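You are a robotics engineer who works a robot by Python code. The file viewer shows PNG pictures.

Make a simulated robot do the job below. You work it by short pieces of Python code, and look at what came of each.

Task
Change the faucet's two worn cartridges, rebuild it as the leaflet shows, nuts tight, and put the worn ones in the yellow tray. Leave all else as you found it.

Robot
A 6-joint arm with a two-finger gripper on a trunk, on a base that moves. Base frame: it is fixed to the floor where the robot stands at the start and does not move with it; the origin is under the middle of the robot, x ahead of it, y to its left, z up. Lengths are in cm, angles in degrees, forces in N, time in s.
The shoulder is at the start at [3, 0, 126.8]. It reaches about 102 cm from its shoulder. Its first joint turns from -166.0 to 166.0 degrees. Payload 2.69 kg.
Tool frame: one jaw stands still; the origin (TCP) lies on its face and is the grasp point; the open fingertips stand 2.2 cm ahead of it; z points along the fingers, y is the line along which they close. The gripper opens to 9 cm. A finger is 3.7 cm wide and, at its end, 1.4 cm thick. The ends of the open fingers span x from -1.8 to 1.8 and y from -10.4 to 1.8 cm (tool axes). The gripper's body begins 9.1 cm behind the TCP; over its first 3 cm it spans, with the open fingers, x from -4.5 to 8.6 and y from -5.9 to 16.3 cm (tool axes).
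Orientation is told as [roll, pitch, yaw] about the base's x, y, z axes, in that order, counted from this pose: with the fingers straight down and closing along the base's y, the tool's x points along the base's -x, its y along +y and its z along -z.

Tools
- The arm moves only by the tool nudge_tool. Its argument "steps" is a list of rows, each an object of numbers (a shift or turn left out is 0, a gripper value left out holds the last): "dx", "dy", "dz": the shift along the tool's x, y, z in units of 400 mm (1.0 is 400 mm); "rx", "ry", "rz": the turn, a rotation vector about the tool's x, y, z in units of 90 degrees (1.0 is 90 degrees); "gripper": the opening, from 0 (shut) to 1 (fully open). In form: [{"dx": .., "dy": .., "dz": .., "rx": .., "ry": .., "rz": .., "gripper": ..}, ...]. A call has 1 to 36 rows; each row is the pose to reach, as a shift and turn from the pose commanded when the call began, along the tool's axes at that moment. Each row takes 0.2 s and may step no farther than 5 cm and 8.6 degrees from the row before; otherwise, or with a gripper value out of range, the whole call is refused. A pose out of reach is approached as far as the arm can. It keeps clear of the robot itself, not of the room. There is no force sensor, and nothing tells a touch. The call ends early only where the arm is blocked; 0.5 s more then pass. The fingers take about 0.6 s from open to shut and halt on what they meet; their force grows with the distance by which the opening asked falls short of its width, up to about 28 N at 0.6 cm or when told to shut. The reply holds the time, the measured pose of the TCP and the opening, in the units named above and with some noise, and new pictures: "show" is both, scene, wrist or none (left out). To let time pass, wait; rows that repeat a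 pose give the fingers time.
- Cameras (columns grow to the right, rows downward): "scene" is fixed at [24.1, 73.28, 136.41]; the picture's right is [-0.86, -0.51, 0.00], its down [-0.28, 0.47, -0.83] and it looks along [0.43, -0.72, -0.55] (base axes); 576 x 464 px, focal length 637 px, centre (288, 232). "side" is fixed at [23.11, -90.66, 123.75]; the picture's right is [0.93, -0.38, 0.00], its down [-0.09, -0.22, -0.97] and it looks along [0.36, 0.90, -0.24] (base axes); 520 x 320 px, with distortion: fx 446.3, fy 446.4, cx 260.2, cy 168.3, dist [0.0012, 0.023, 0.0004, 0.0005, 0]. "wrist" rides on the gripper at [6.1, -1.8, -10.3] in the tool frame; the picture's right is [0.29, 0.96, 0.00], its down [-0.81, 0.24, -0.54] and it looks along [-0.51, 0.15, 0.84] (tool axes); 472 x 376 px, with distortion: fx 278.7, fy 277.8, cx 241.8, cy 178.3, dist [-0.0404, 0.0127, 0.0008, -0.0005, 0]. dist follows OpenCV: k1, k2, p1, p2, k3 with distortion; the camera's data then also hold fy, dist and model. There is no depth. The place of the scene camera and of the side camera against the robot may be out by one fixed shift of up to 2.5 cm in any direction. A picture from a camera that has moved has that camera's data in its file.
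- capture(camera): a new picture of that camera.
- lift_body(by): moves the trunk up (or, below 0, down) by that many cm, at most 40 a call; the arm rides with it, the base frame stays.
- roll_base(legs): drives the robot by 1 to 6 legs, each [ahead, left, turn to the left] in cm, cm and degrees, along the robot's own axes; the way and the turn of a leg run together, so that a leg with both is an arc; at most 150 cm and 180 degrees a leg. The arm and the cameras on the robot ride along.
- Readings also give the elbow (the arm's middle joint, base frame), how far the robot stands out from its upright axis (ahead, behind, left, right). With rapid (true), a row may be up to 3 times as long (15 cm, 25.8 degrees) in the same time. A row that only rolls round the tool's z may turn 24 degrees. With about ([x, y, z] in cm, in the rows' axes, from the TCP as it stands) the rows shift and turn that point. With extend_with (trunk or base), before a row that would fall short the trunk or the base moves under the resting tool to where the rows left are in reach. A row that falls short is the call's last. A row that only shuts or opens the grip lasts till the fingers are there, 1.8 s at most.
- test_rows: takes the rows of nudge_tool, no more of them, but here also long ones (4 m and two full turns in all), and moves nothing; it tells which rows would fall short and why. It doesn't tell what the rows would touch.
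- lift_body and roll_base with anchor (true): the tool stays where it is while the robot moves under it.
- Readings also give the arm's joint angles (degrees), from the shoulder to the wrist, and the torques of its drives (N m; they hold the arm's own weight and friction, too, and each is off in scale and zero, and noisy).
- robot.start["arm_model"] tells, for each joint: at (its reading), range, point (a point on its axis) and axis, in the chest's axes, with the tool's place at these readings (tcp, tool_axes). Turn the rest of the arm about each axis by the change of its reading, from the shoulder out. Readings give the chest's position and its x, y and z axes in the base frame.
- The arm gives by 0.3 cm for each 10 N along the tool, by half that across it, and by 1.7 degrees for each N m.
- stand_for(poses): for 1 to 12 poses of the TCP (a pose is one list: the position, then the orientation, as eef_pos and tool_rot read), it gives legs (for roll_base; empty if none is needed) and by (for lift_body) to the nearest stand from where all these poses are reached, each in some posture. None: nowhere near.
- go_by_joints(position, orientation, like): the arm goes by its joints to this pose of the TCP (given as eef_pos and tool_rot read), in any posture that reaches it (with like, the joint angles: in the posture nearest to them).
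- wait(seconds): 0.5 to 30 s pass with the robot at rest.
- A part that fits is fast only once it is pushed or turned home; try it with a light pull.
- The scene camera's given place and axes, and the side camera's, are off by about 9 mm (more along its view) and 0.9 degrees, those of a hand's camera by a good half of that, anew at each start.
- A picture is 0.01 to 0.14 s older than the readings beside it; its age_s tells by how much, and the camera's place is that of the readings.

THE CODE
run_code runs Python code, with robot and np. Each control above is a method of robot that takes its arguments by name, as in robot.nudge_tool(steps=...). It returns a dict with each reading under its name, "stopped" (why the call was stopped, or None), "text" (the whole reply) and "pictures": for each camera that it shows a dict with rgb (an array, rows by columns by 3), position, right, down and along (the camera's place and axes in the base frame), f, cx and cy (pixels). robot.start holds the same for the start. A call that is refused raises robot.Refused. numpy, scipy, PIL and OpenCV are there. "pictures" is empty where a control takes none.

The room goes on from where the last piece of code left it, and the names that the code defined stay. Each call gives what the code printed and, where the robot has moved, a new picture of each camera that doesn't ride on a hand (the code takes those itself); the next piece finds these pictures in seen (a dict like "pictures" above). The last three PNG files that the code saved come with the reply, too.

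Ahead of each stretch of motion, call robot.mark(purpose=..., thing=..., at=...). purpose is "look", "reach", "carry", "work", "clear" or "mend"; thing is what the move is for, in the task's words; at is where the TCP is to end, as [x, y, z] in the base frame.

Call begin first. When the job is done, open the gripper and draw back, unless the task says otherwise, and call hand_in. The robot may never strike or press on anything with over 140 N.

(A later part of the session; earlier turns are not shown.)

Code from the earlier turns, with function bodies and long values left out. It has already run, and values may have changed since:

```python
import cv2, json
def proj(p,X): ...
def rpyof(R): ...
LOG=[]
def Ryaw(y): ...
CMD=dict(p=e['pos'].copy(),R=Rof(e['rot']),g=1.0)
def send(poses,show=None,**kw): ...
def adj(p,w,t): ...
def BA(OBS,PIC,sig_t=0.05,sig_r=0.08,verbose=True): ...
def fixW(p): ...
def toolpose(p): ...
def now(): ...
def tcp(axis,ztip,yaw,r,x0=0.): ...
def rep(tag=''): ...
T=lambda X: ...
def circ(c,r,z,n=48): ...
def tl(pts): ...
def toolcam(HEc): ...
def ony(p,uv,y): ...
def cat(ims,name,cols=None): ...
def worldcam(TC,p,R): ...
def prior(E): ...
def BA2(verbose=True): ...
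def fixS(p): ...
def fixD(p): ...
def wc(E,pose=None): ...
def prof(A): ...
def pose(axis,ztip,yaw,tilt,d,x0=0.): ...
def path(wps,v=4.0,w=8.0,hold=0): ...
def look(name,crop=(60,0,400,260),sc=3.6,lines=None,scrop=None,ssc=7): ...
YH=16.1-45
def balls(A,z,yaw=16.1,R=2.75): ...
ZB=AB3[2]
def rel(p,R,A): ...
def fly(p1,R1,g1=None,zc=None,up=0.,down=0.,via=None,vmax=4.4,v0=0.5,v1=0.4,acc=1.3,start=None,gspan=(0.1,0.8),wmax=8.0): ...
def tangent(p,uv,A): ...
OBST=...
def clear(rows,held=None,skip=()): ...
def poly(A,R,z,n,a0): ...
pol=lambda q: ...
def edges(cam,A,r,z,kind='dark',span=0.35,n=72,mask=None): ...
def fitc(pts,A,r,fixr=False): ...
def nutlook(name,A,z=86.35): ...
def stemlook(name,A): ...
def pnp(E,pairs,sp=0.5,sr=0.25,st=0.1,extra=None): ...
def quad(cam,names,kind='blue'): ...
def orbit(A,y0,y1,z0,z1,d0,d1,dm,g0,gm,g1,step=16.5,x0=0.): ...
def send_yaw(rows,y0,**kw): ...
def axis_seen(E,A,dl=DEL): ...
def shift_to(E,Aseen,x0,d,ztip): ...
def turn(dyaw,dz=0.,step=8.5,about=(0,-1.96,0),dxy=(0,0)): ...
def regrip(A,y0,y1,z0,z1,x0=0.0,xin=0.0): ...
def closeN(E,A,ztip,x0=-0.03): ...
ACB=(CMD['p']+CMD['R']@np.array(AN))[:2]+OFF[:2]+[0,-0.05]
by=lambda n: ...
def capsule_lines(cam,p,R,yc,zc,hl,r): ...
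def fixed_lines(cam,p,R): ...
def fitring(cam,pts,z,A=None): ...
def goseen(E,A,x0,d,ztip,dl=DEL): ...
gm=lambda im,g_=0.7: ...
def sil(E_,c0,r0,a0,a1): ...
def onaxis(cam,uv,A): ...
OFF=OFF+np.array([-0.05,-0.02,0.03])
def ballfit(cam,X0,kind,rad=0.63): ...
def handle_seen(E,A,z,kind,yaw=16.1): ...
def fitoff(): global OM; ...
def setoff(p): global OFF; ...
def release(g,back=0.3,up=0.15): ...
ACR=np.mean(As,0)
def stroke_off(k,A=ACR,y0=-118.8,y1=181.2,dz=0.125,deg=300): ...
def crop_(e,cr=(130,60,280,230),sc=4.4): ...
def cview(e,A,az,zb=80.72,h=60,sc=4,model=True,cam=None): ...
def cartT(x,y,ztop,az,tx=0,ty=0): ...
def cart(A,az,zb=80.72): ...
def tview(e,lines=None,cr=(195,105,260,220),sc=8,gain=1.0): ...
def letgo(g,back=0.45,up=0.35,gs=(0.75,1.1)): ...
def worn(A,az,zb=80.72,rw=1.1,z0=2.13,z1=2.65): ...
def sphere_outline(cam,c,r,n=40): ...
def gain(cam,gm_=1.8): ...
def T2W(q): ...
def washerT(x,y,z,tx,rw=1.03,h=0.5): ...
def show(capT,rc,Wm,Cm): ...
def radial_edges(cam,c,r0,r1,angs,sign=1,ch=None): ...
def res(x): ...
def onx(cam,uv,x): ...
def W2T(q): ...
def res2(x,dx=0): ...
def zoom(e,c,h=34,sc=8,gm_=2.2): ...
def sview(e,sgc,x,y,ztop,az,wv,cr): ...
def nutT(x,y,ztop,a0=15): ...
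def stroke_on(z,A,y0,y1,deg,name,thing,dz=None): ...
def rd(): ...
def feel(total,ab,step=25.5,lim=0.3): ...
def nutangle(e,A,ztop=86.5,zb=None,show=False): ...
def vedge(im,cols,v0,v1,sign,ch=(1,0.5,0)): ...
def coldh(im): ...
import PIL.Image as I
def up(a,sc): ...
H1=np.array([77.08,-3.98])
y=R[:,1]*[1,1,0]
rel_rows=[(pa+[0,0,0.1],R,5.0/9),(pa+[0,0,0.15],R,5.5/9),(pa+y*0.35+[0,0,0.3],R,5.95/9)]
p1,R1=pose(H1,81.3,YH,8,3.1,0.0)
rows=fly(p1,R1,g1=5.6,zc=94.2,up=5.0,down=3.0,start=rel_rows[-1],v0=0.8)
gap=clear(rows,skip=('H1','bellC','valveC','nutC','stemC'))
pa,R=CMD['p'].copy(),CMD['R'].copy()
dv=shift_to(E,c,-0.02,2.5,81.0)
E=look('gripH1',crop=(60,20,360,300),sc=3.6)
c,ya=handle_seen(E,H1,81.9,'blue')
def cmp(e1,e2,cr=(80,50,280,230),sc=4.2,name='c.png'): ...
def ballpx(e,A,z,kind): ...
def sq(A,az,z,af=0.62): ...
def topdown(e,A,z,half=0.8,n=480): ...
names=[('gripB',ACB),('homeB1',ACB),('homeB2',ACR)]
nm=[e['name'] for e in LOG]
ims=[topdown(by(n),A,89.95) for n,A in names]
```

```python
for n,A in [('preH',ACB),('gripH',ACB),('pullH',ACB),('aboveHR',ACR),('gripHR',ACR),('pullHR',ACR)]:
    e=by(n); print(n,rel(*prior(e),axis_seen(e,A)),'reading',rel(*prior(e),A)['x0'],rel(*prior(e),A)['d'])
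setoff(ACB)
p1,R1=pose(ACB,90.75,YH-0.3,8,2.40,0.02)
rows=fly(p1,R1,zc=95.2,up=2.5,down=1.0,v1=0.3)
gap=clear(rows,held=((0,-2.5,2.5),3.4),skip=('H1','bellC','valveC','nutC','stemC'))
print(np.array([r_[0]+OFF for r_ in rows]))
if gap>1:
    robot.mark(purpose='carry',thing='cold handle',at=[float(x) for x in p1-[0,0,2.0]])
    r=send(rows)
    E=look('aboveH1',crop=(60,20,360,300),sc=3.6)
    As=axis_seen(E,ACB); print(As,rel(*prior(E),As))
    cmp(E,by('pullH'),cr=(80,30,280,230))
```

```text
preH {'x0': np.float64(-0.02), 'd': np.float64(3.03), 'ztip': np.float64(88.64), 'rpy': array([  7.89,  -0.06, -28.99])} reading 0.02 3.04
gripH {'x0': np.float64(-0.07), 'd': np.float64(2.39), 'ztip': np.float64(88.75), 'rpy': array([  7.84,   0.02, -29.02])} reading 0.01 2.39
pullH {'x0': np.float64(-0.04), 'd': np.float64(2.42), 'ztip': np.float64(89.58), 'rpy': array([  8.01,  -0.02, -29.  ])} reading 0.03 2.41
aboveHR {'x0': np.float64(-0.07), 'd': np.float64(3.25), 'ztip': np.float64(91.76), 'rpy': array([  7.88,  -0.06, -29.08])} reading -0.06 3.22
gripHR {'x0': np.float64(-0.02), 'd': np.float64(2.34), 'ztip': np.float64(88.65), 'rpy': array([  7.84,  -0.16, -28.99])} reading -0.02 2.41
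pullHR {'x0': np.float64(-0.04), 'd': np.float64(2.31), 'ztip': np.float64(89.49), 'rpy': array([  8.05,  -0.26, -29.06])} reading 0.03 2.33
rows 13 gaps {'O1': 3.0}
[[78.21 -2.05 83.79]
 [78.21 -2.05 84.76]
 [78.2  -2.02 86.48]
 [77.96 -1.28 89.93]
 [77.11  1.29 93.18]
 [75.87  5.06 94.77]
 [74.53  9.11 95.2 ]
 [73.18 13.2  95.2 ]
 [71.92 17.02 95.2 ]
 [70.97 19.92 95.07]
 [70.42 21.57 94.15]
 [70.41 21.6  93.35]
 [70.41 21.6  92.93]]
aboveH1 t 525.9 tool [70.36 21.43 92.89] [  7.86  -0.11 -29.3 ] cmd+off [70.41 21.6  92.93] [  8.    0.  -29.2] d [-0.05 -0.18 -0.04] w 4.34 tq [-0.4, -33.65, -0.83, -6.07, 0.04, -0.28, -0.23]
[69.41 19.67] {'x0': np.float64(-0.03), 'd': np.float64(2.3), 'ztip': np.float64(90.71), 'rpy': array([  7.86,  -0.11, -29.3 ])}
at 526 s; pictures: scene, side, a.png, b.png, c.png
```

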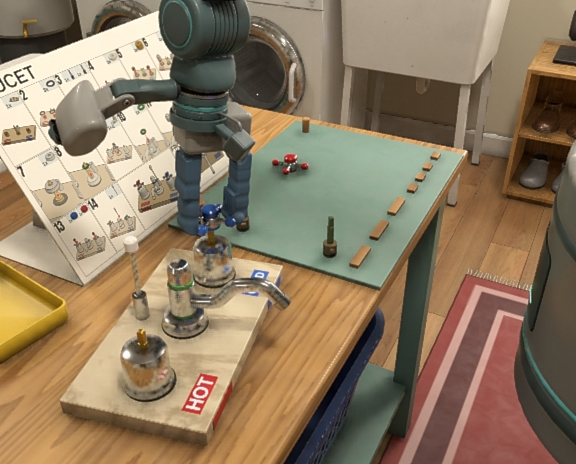

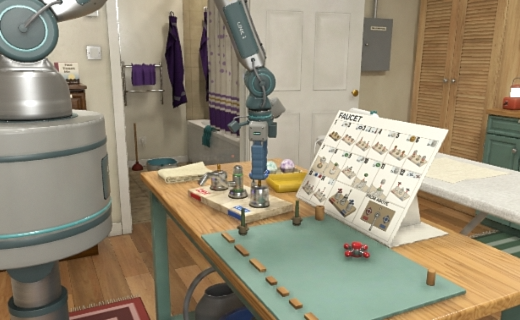

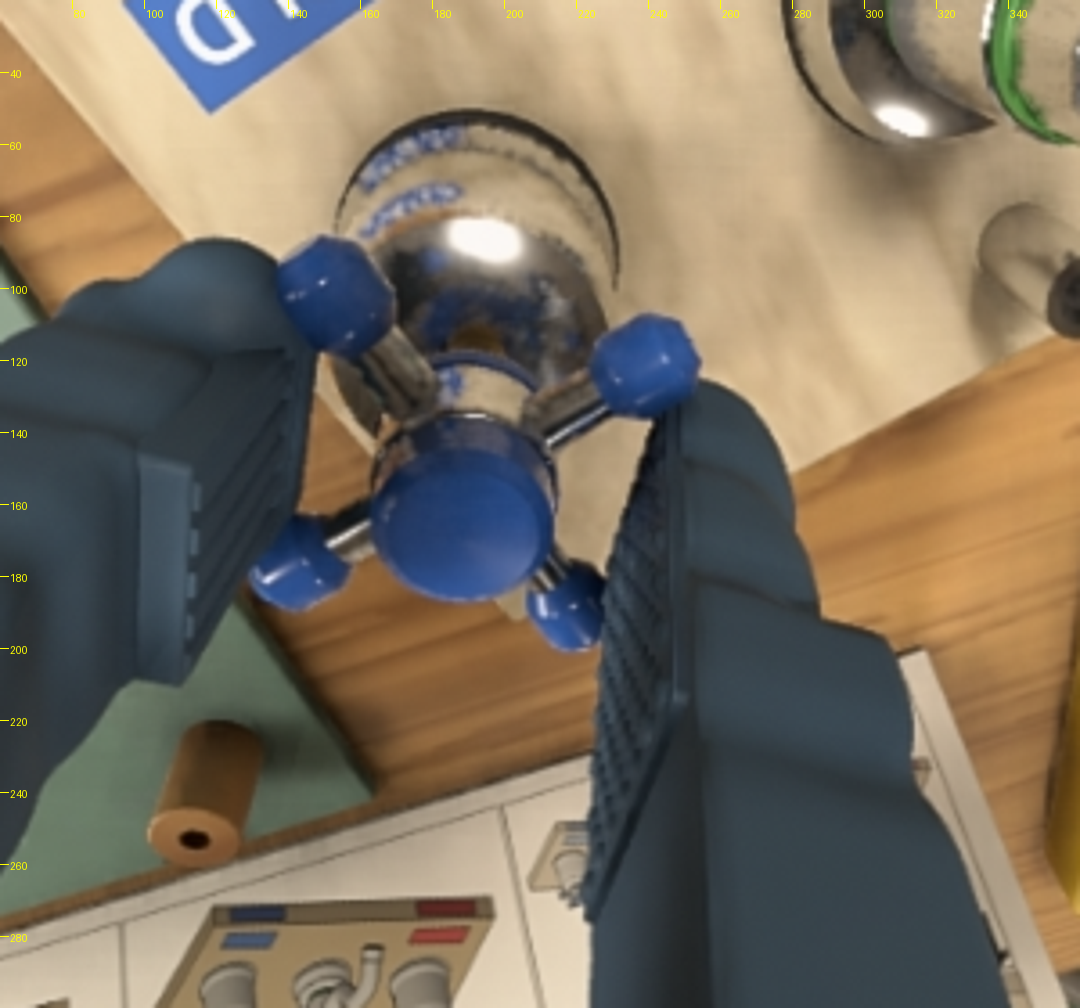

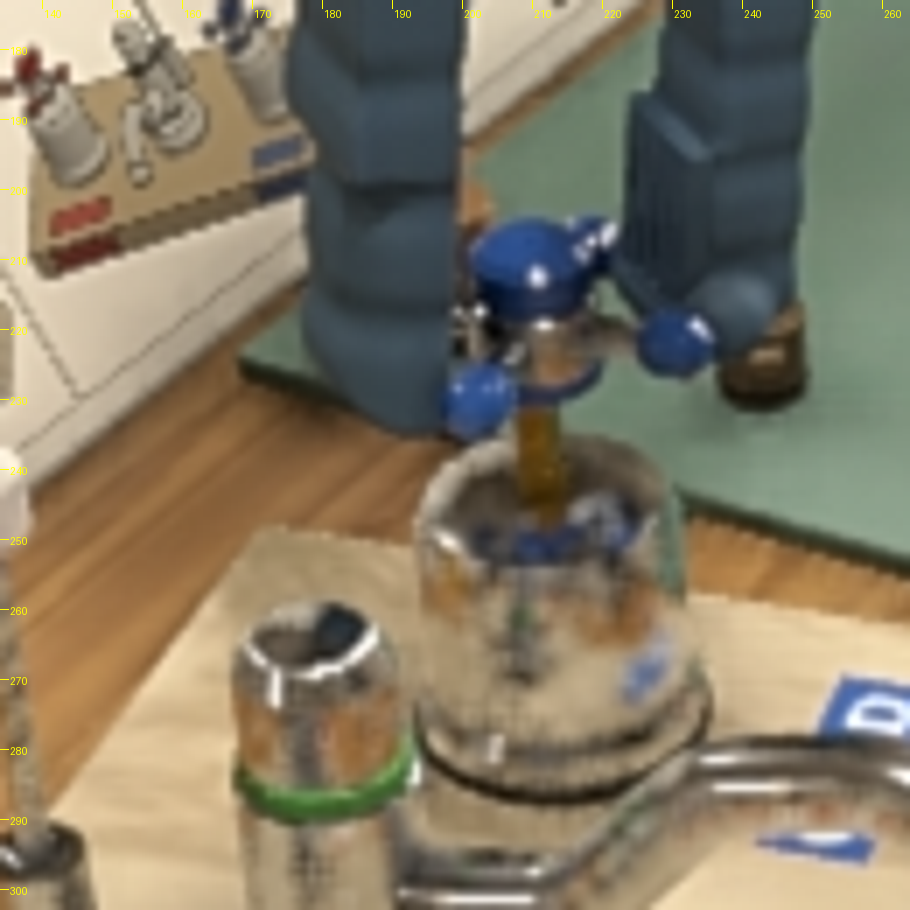

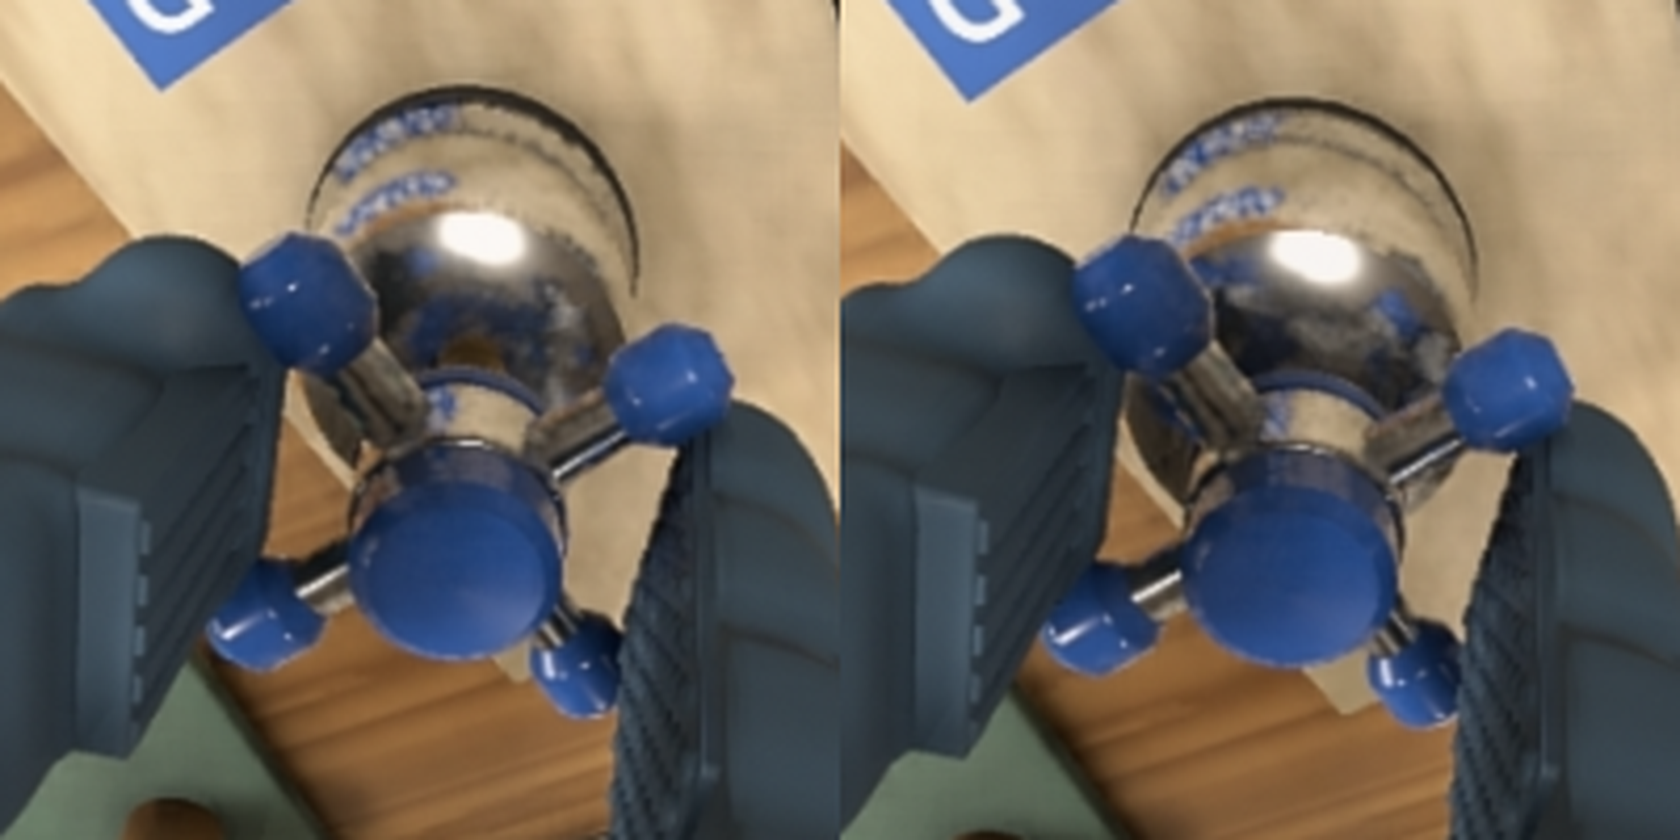

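```python
pa,R=CMD['p'].copy(),CMD['R'].copy()
h=Ryaw(YH)@np.array([-0.01,0.07,0])
rows=[(pa+h+[0,0,-z],R,CMD['g']) for z in (0.2,0.42,0.62,0.85,1.1)]
r=send(rows)
E=look('inH1',crop=(60,20,360,300),sc=3.6)
As=axis_seen(E,ACB); print(As,rel(*prior(E),As))
print(ballpx(E,ACB,ZB+prior(E)[0][2]-90.93,'blue')-ballpx(by('gripH1'),H1,81.9,'blue'))
cmp(E,by('pullH'),cr=(80,30,280,230))
```

```text
inH1 t 527.3 tool [70.38 21.6  91.84] [  7.65   0.04 -29.33] cmd+off [70.45 21.66 91.83] [  8.    0.  -29.2] d [-0.08 -0.06  0.01] w 4.34 tq [-0.58, -34.23, -0.8, -7.7, 0.05, -0.84, -0.21]
[69.34 19.74] {'x0': np.float64(-0.01), 'd': np.float64(2.43), 'ztip': np.float64(89.66), 'rpy': array([  7.65,   0.04, -29.33])}
[[ 0.32 -0.28]
 [-0.23  0.37]
 [-0.26 -0.25]
 [ 0.14 -0.26]]
at 527 s; pictures: scene, side, a.png, b.png, c.png
```

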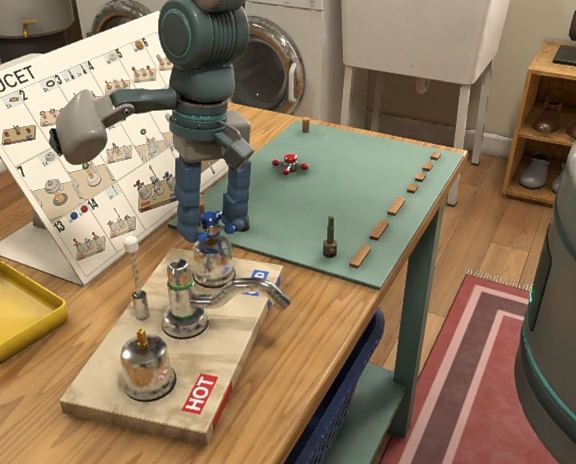

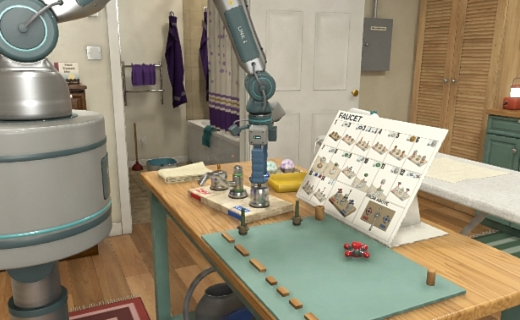

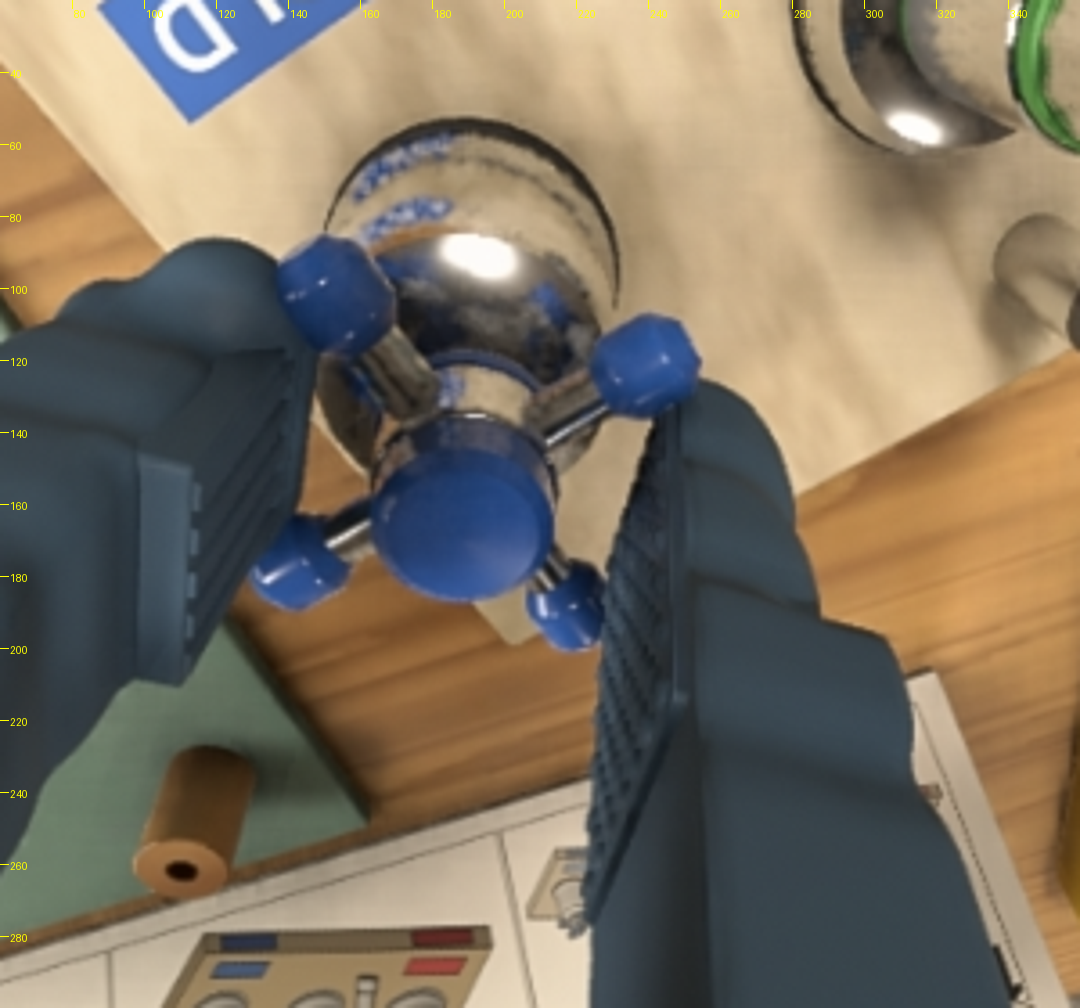

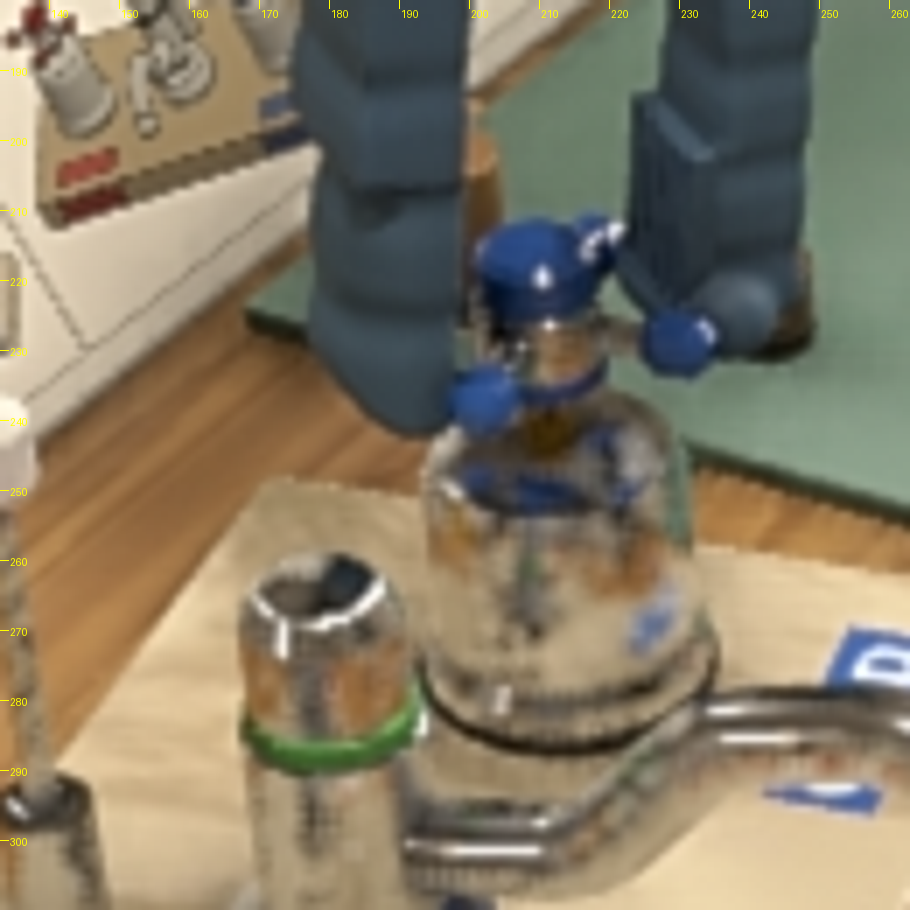

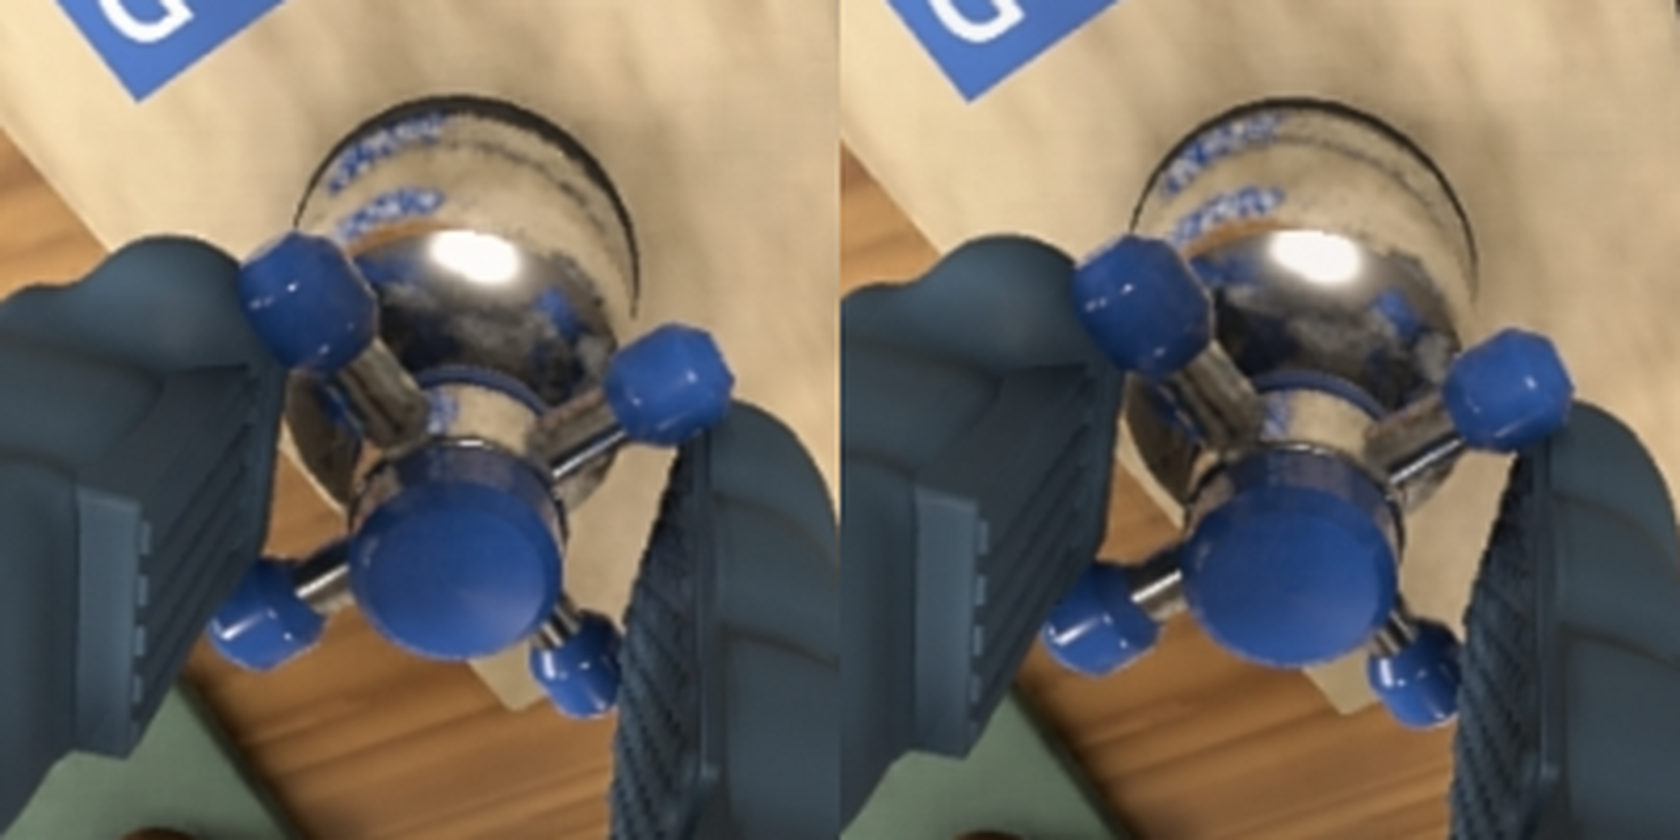

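```python
pa,R=CMD['p'].copy(),CMD['R'].copy()
robot.mark(purpose='work',thing='cold handle',at=[float(x) for x in pa+OFF-[0,0,1.0]])
rows=[(pa+[0,0,-z],R,CMD['g']) for z in (0.35,0.7,0.95,1.15,1.35)]
r=send(rows)
E=look('homeH1',crop=(60,20,360,300),sc=3.6)
As=axis_seen(E,ACB); print(As,rel(*prior(E),As))
print(ballpx(E,ACB,ZB,'blue')-ballpx(by('gripH1'),H1,81.9,'blue'))
cmp(E,by('gripH'),cr=(80,30,280,230))
def cmps(e1,e2,cr,sc=9,name='b.png',cam='scene'):
    a=e1[cam]['rgb'][cr[1]:cr[3],cr[0]:cr[2]]; b=e2[cam]['rgb'][cr[1]:cr[3],cr[0]:cr[2]]
    up(np.concatenate([a,b],1),sc).save(name)
cmps(E,by('gripH'),(170,195,255,295))
```

```text
homeH1 t 528.5 tool [70.46 21.57 91.03] [  7.27  -0.25 -29.43] cmd+off [70.45 21.66 90.48] [  8.    0.  -29.2] d [ 0.   -0.09  0.55] w 4.34 tq [-0.34, -22.87, -0.35, -3.73, -0.07, -0.62, -0.3]
[69.42 19.68] {'x0': np.float64(-0.02), 'd': np.float64(2.44), 'ztip': np.float64(88.85), 'rpy': array([  7.27,  -0.25, -29.43])}
[[ 0.19 -0.15]
 [-0.45  0.25]
 [-0.08  0.09]
 [ 0.22 -0.2 ]]
at 529 s; pictures: scene, side, a.png, c.png, b.png
```

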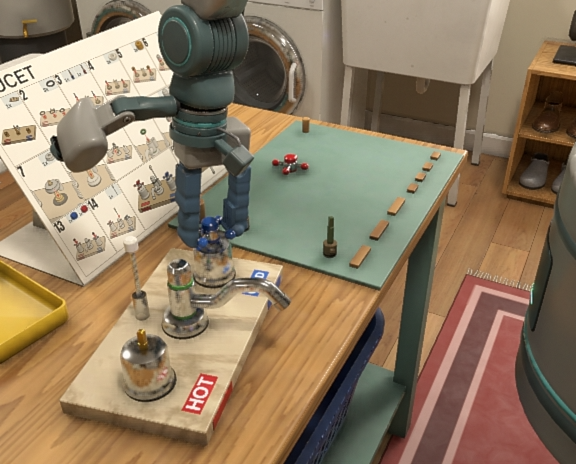

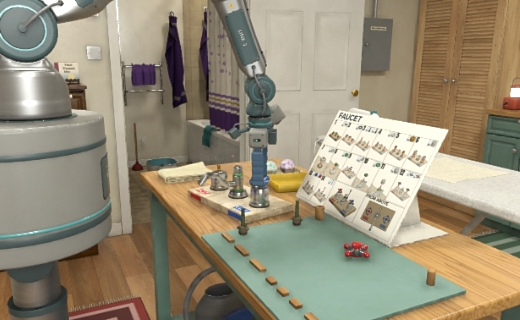

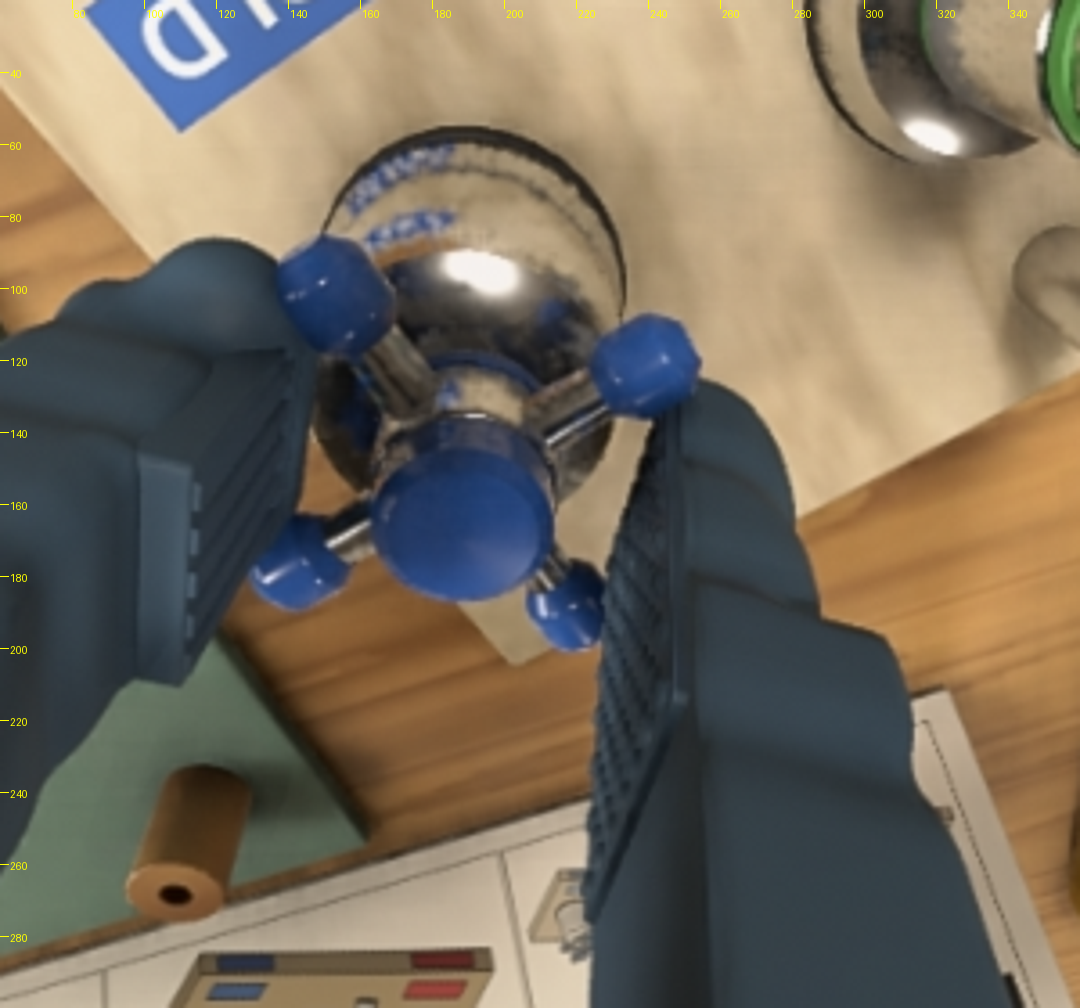

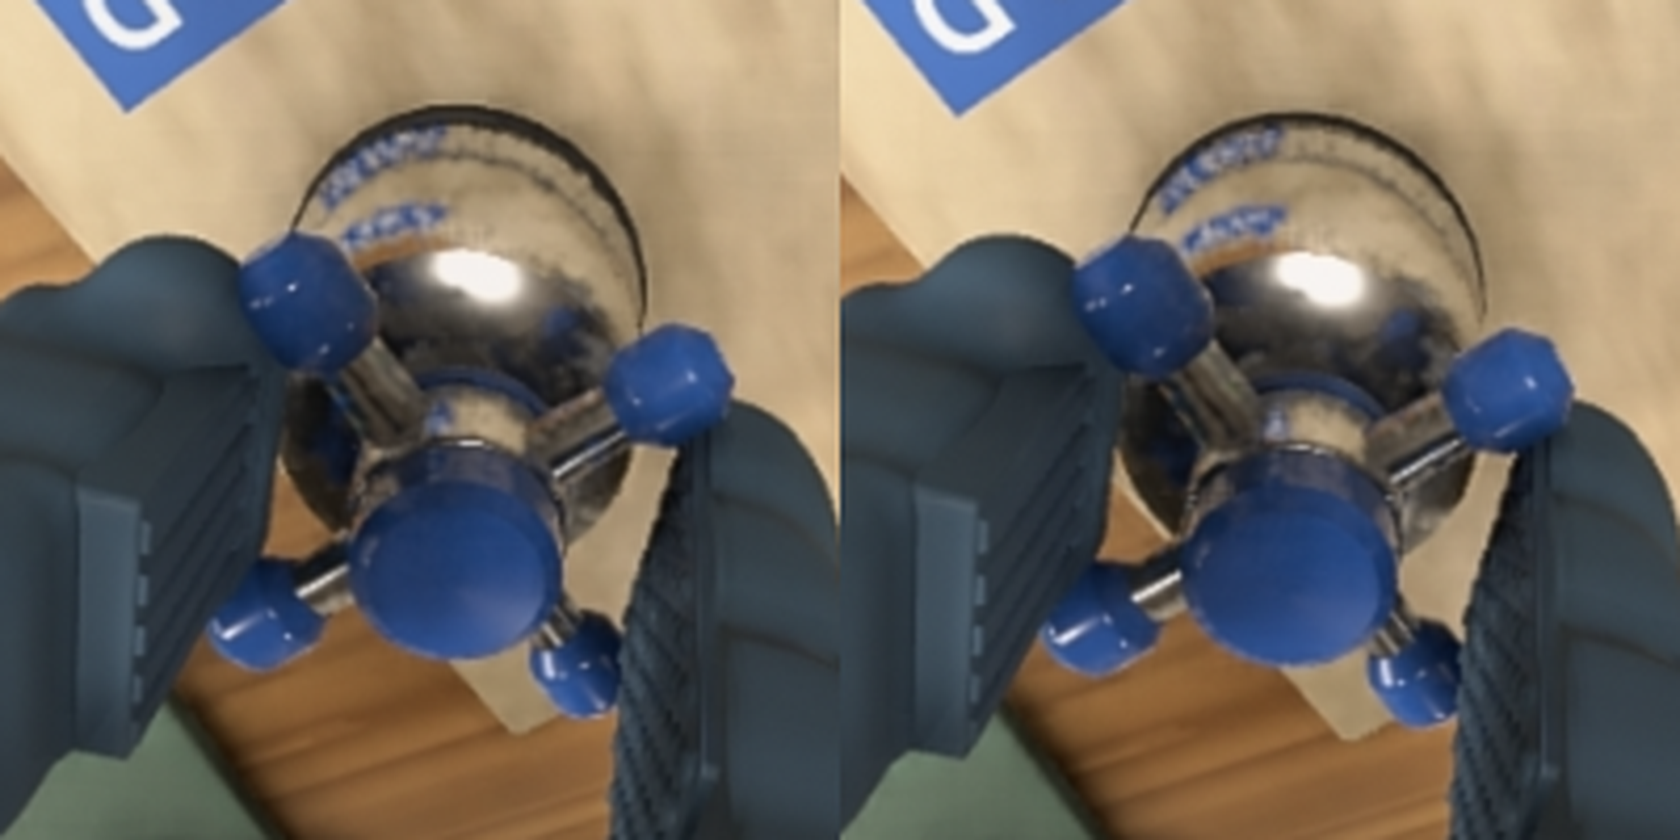

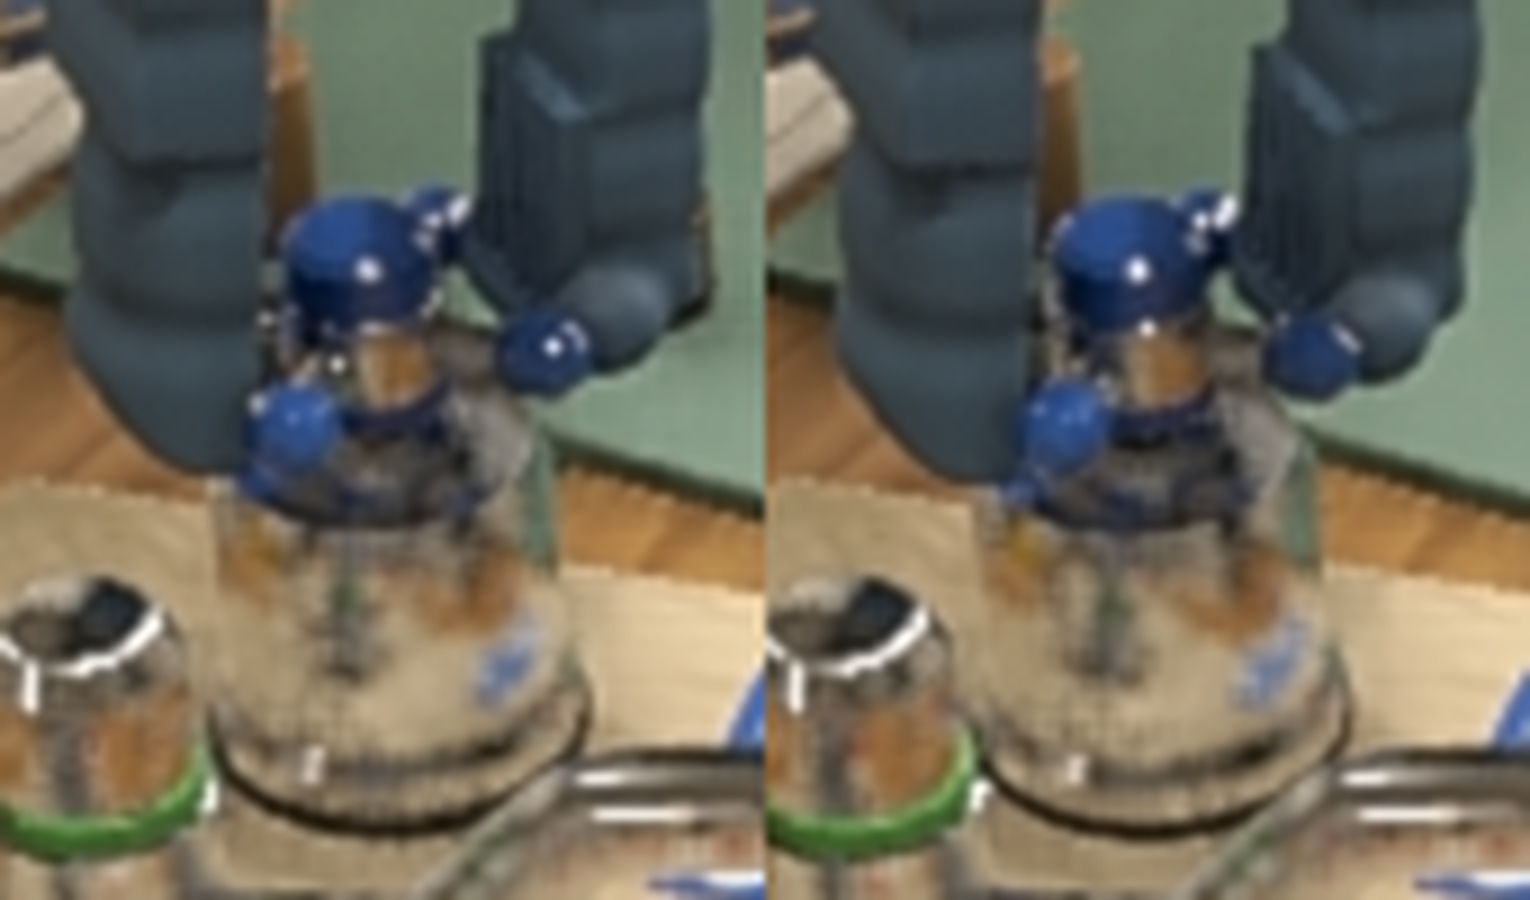

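```python
pa,R=CMD['p'].copy(),CMD['R'].copy()
r=send([(pa+[0,0,0.45],R,CMD['g']),(pa+[0,0,0.74],R,CMD['g'])])
E=look('tugH1',crop=(60,20,360,300),sc=3.6)
As=axis_seen(E,ACB); print(As,rel(*prior(E),As))
def shiftpx(e1,e2,cr,cam='scene'):
    a=e1[cam]['rgb'].astype(np.float32).mean(2); b=e2[cam]['rgb'].astype(np.float32).mean(2)
    T=b[cr[1]:cr[3],cr[0]:cr[2]]; W=np.array([[1,0,cr[0]],[0,1,cr[1]]],np.float32)
    cc,W=cv2.findTransformECC(T,a,W,cv2.MOTION_TRANSLATION,(3,100,1e-6),None,3); return np.round([W[0,2]-cr[0],W[1,2]-cr[1],cc],2)
for n in ['homeH1','gripH']:
    print(n,'cap',shiftpx(E,by(n),(200,214,222,233)),'finger',shiftpx(E,by(n),(175,200,199,240)),'bell',shiftpx(E,by(n),(195,270,240,290)))
cmp(E,by('homeH1'),cr=(80,30,280,230)); cmps(E,by('homeH1'),(170,195,255,295))
```

```text
tugH1 t 529.1 tool [70.37 21.6  91.03] [  7.61  -0.05 -29.28] cmd+off [70.45 21.66 91.22] [  8.    0.  -29.2] d [-0.08 -0.06 -0.18] w 4.34 tq [-1.03, -34.11, -0.06, -6.0, 0.15, -0.52, -0.26]
[69.34 19.75] {'x0': np.float64(-0.0), 'd': np.float64(2.41), 'ztip': np.float64(88.85), 'rpy': array([  7.61,  -0.05, -29.28])}
homeH1 cap [ 0.07 -0.13  0.96] finger [ 0.18 -0.16  0.99] bell [ 0.06 -0.01  1.  ]
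gripH cap [-0.55 -0.34  0.9 ] finger [-0.07 -0.55  0.98] bell [ 0.19 -0.4   0.96]
at 529 s; pictures: scene, side, a.png, c.png, b.png
```

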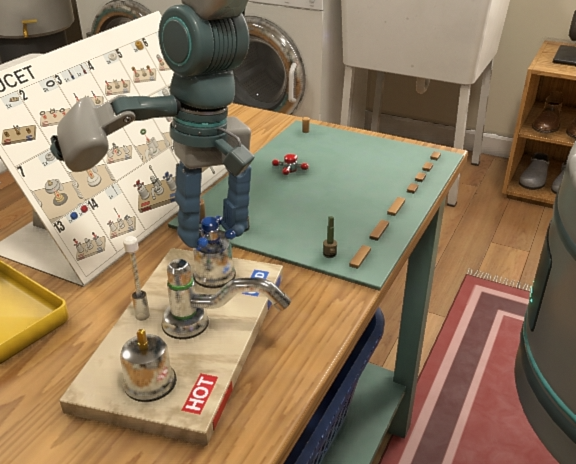

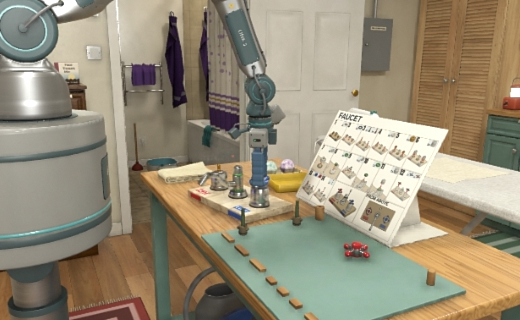

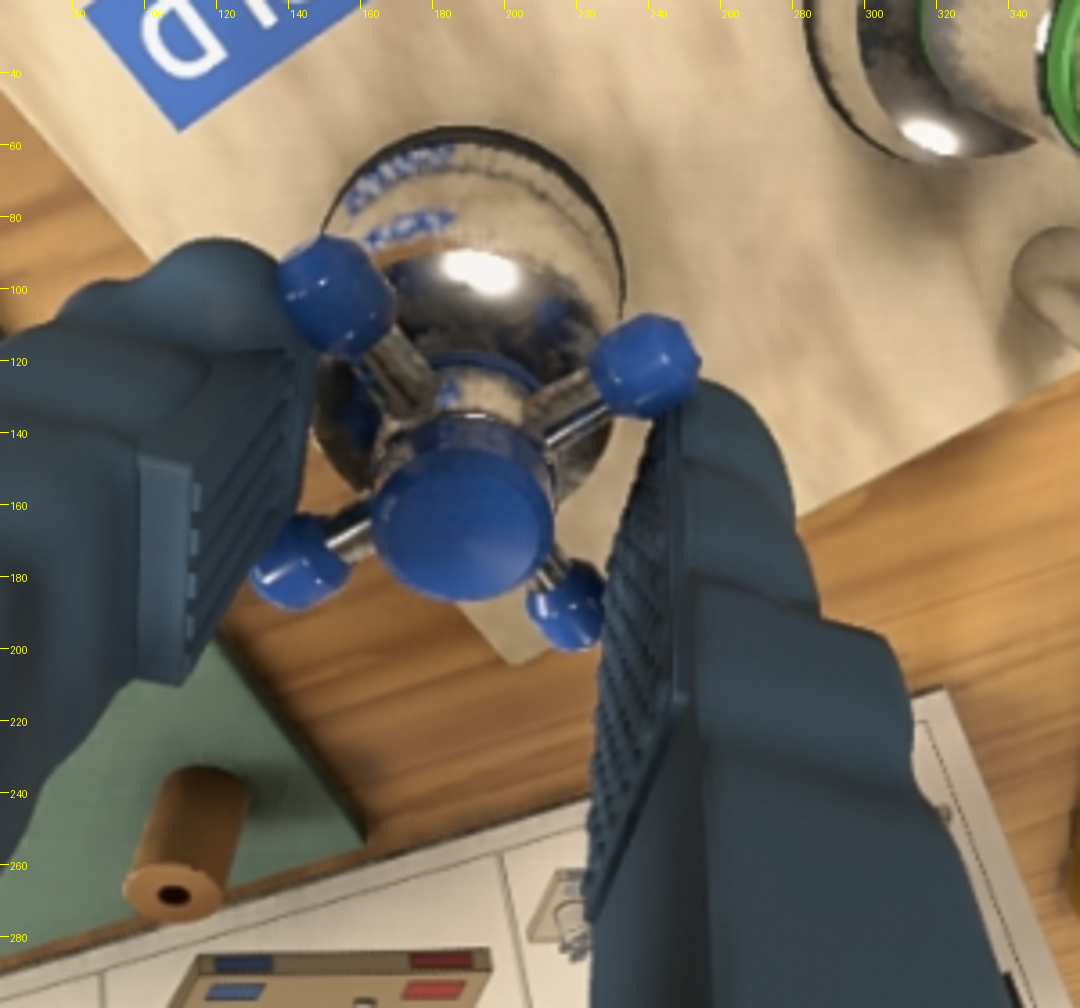

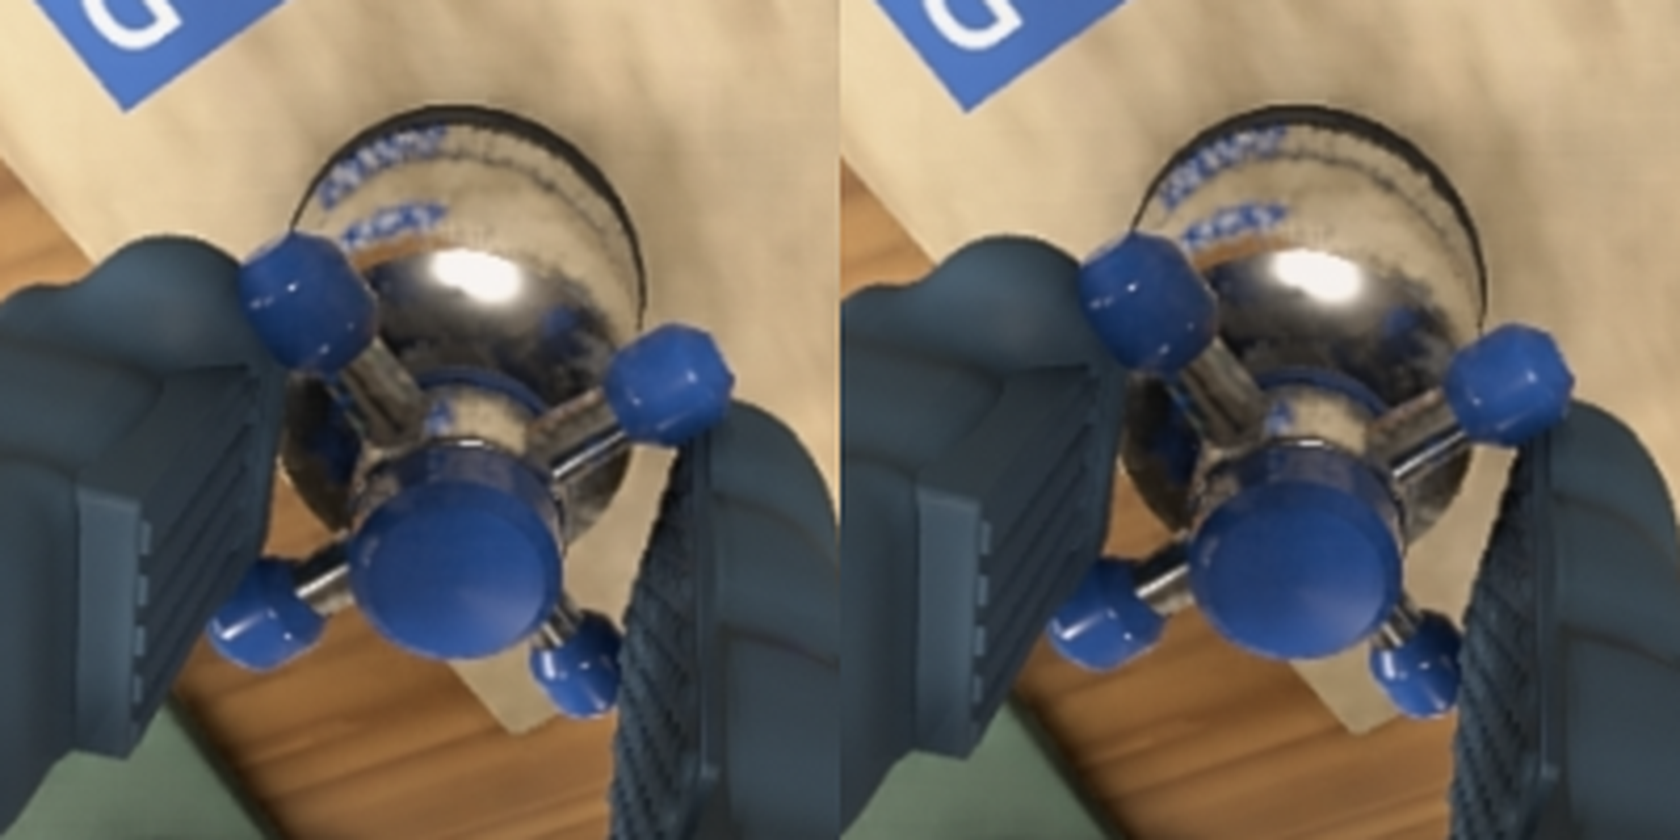

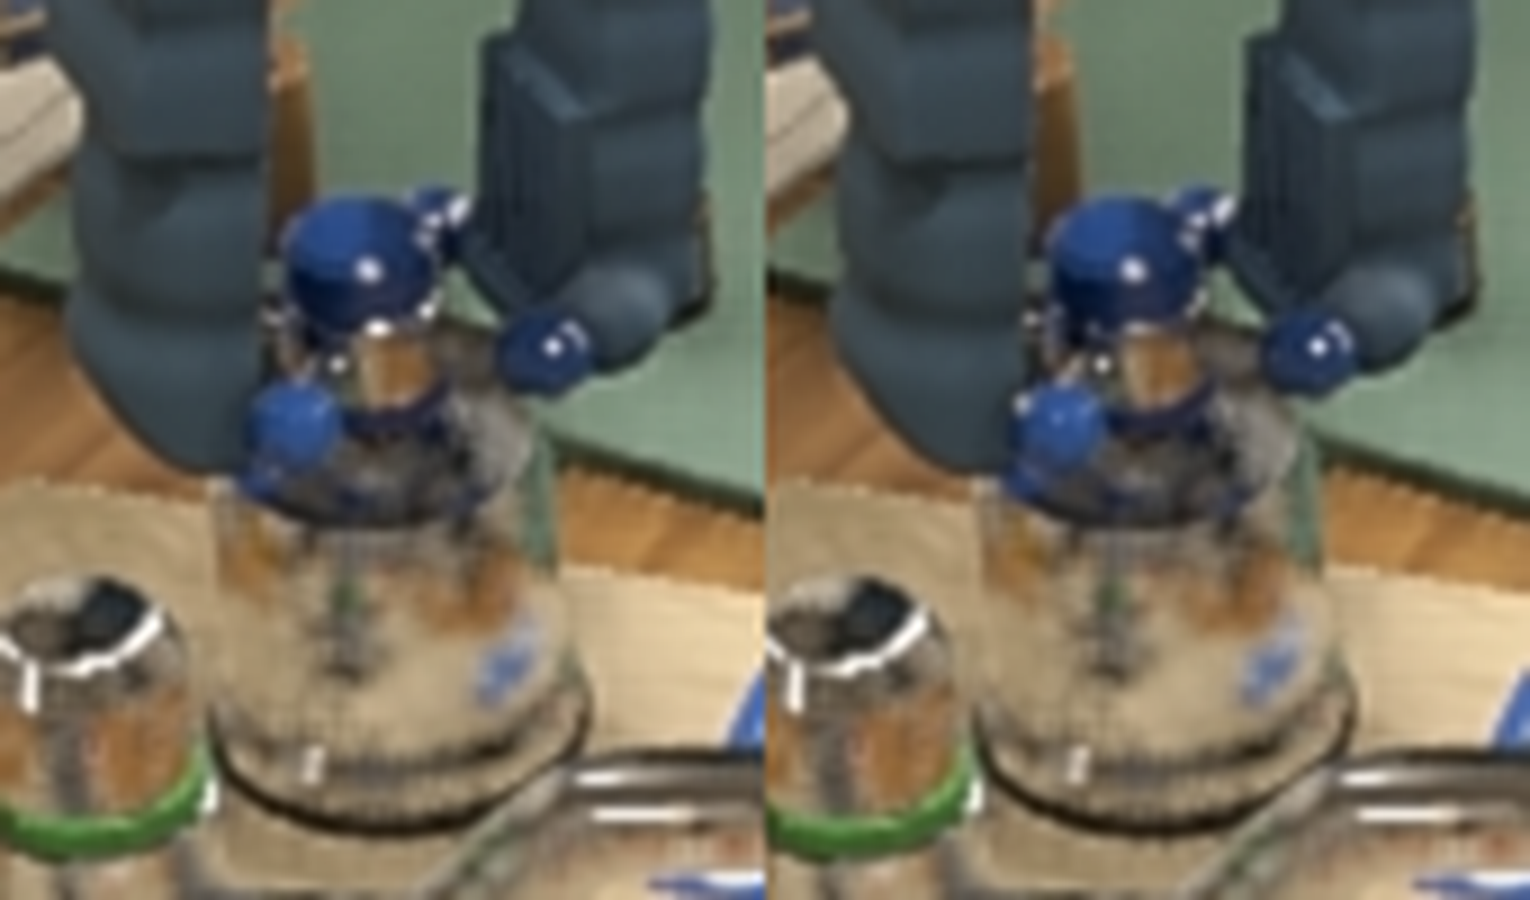

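```python
def shiftpx2(e1,e2,cr,g=(0,0),cam='scene'):
    a=e1[cam]['rgb'].astype(np.float32).mean(2); b=e2[cam]['rgb'].astype(np.float32).mean(2)
    T=b[cr[1]:cr[3],cr[0]:cr[2]]; W=np.array([[1,0,cr[0]+g[0]],[0,1,cr[1]+g[1]]],np.float32)
    cc,W=cv2.findTransformECC(T,a,W,cv2.MOTION_TRANSLATION,(3,100,1e-6),None,3); return np.round([W[0,2]-cr[0],W[1,2]-cr[1],cc],2)
s=fixS(E['scene']); print('px per cm z',proj(s,np.r_[ACB,91.])[0]-proj(s,np.r_[ACB,90.])[0])
print('in vs home',shiftpx2(by('inH1'),by('homeH1'),(178,185,199,228),(0,-4)),'above vs in',shiftpx2(by('aboveH1'),by('inH1'),(178,180,199,222),(0,-6)))
pa,R=CMD['p'].copy(),CMD['R'].copy()
r=send([(pa+[0,0,0.2],R,CMD['g'])])
E=look('tugH1b',crop=(60,20,360,300),sc=3.6)
for n in ['homeH1','gripH']:
    print(n,'cap',shiftpx(E,by(n),(200,214,222,233)),'finger',shiftpx(E,by(n),(175,200,199,240)),'bell',shiftpx(E,by(n),(195,270,240,290)))
cmp(E,by('homeH1'),cr=(80,30,280,230)); cmps(E,by('homeH1'),(170,195,255,295))
```

```text
px per cm z [-0.53 -6.48]
in vs home [-0.2  -5.83  0.96] above vs in [ 0.22 -7.5   0.95]
tugH1b t 529.6 tool [70.33 21.54 91.24] [  7.83  -0.21 -29.29] cmd+off [70.45 21.66 91.42] [  8.    0.  -29.2] d [-0.12 -0.12 -0.18] w 4.34 tq [-1.35, -34.57, -0.5, -5.51, 0.22, -0.18, -0.15]
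homeH1 cap [-0.   -1.03  0.95] finger [ 0.31 -0.76  0.98] bell [ 0.07 -0.01  0.99]
gripH cap [-0.56 -1.24  0.92] finger [ 0.04 -1.17  0.96] bell [ 0.27 -0.39  0.95]
at 530 s; pictures: scene, side, a.png, c.png, b.png
```

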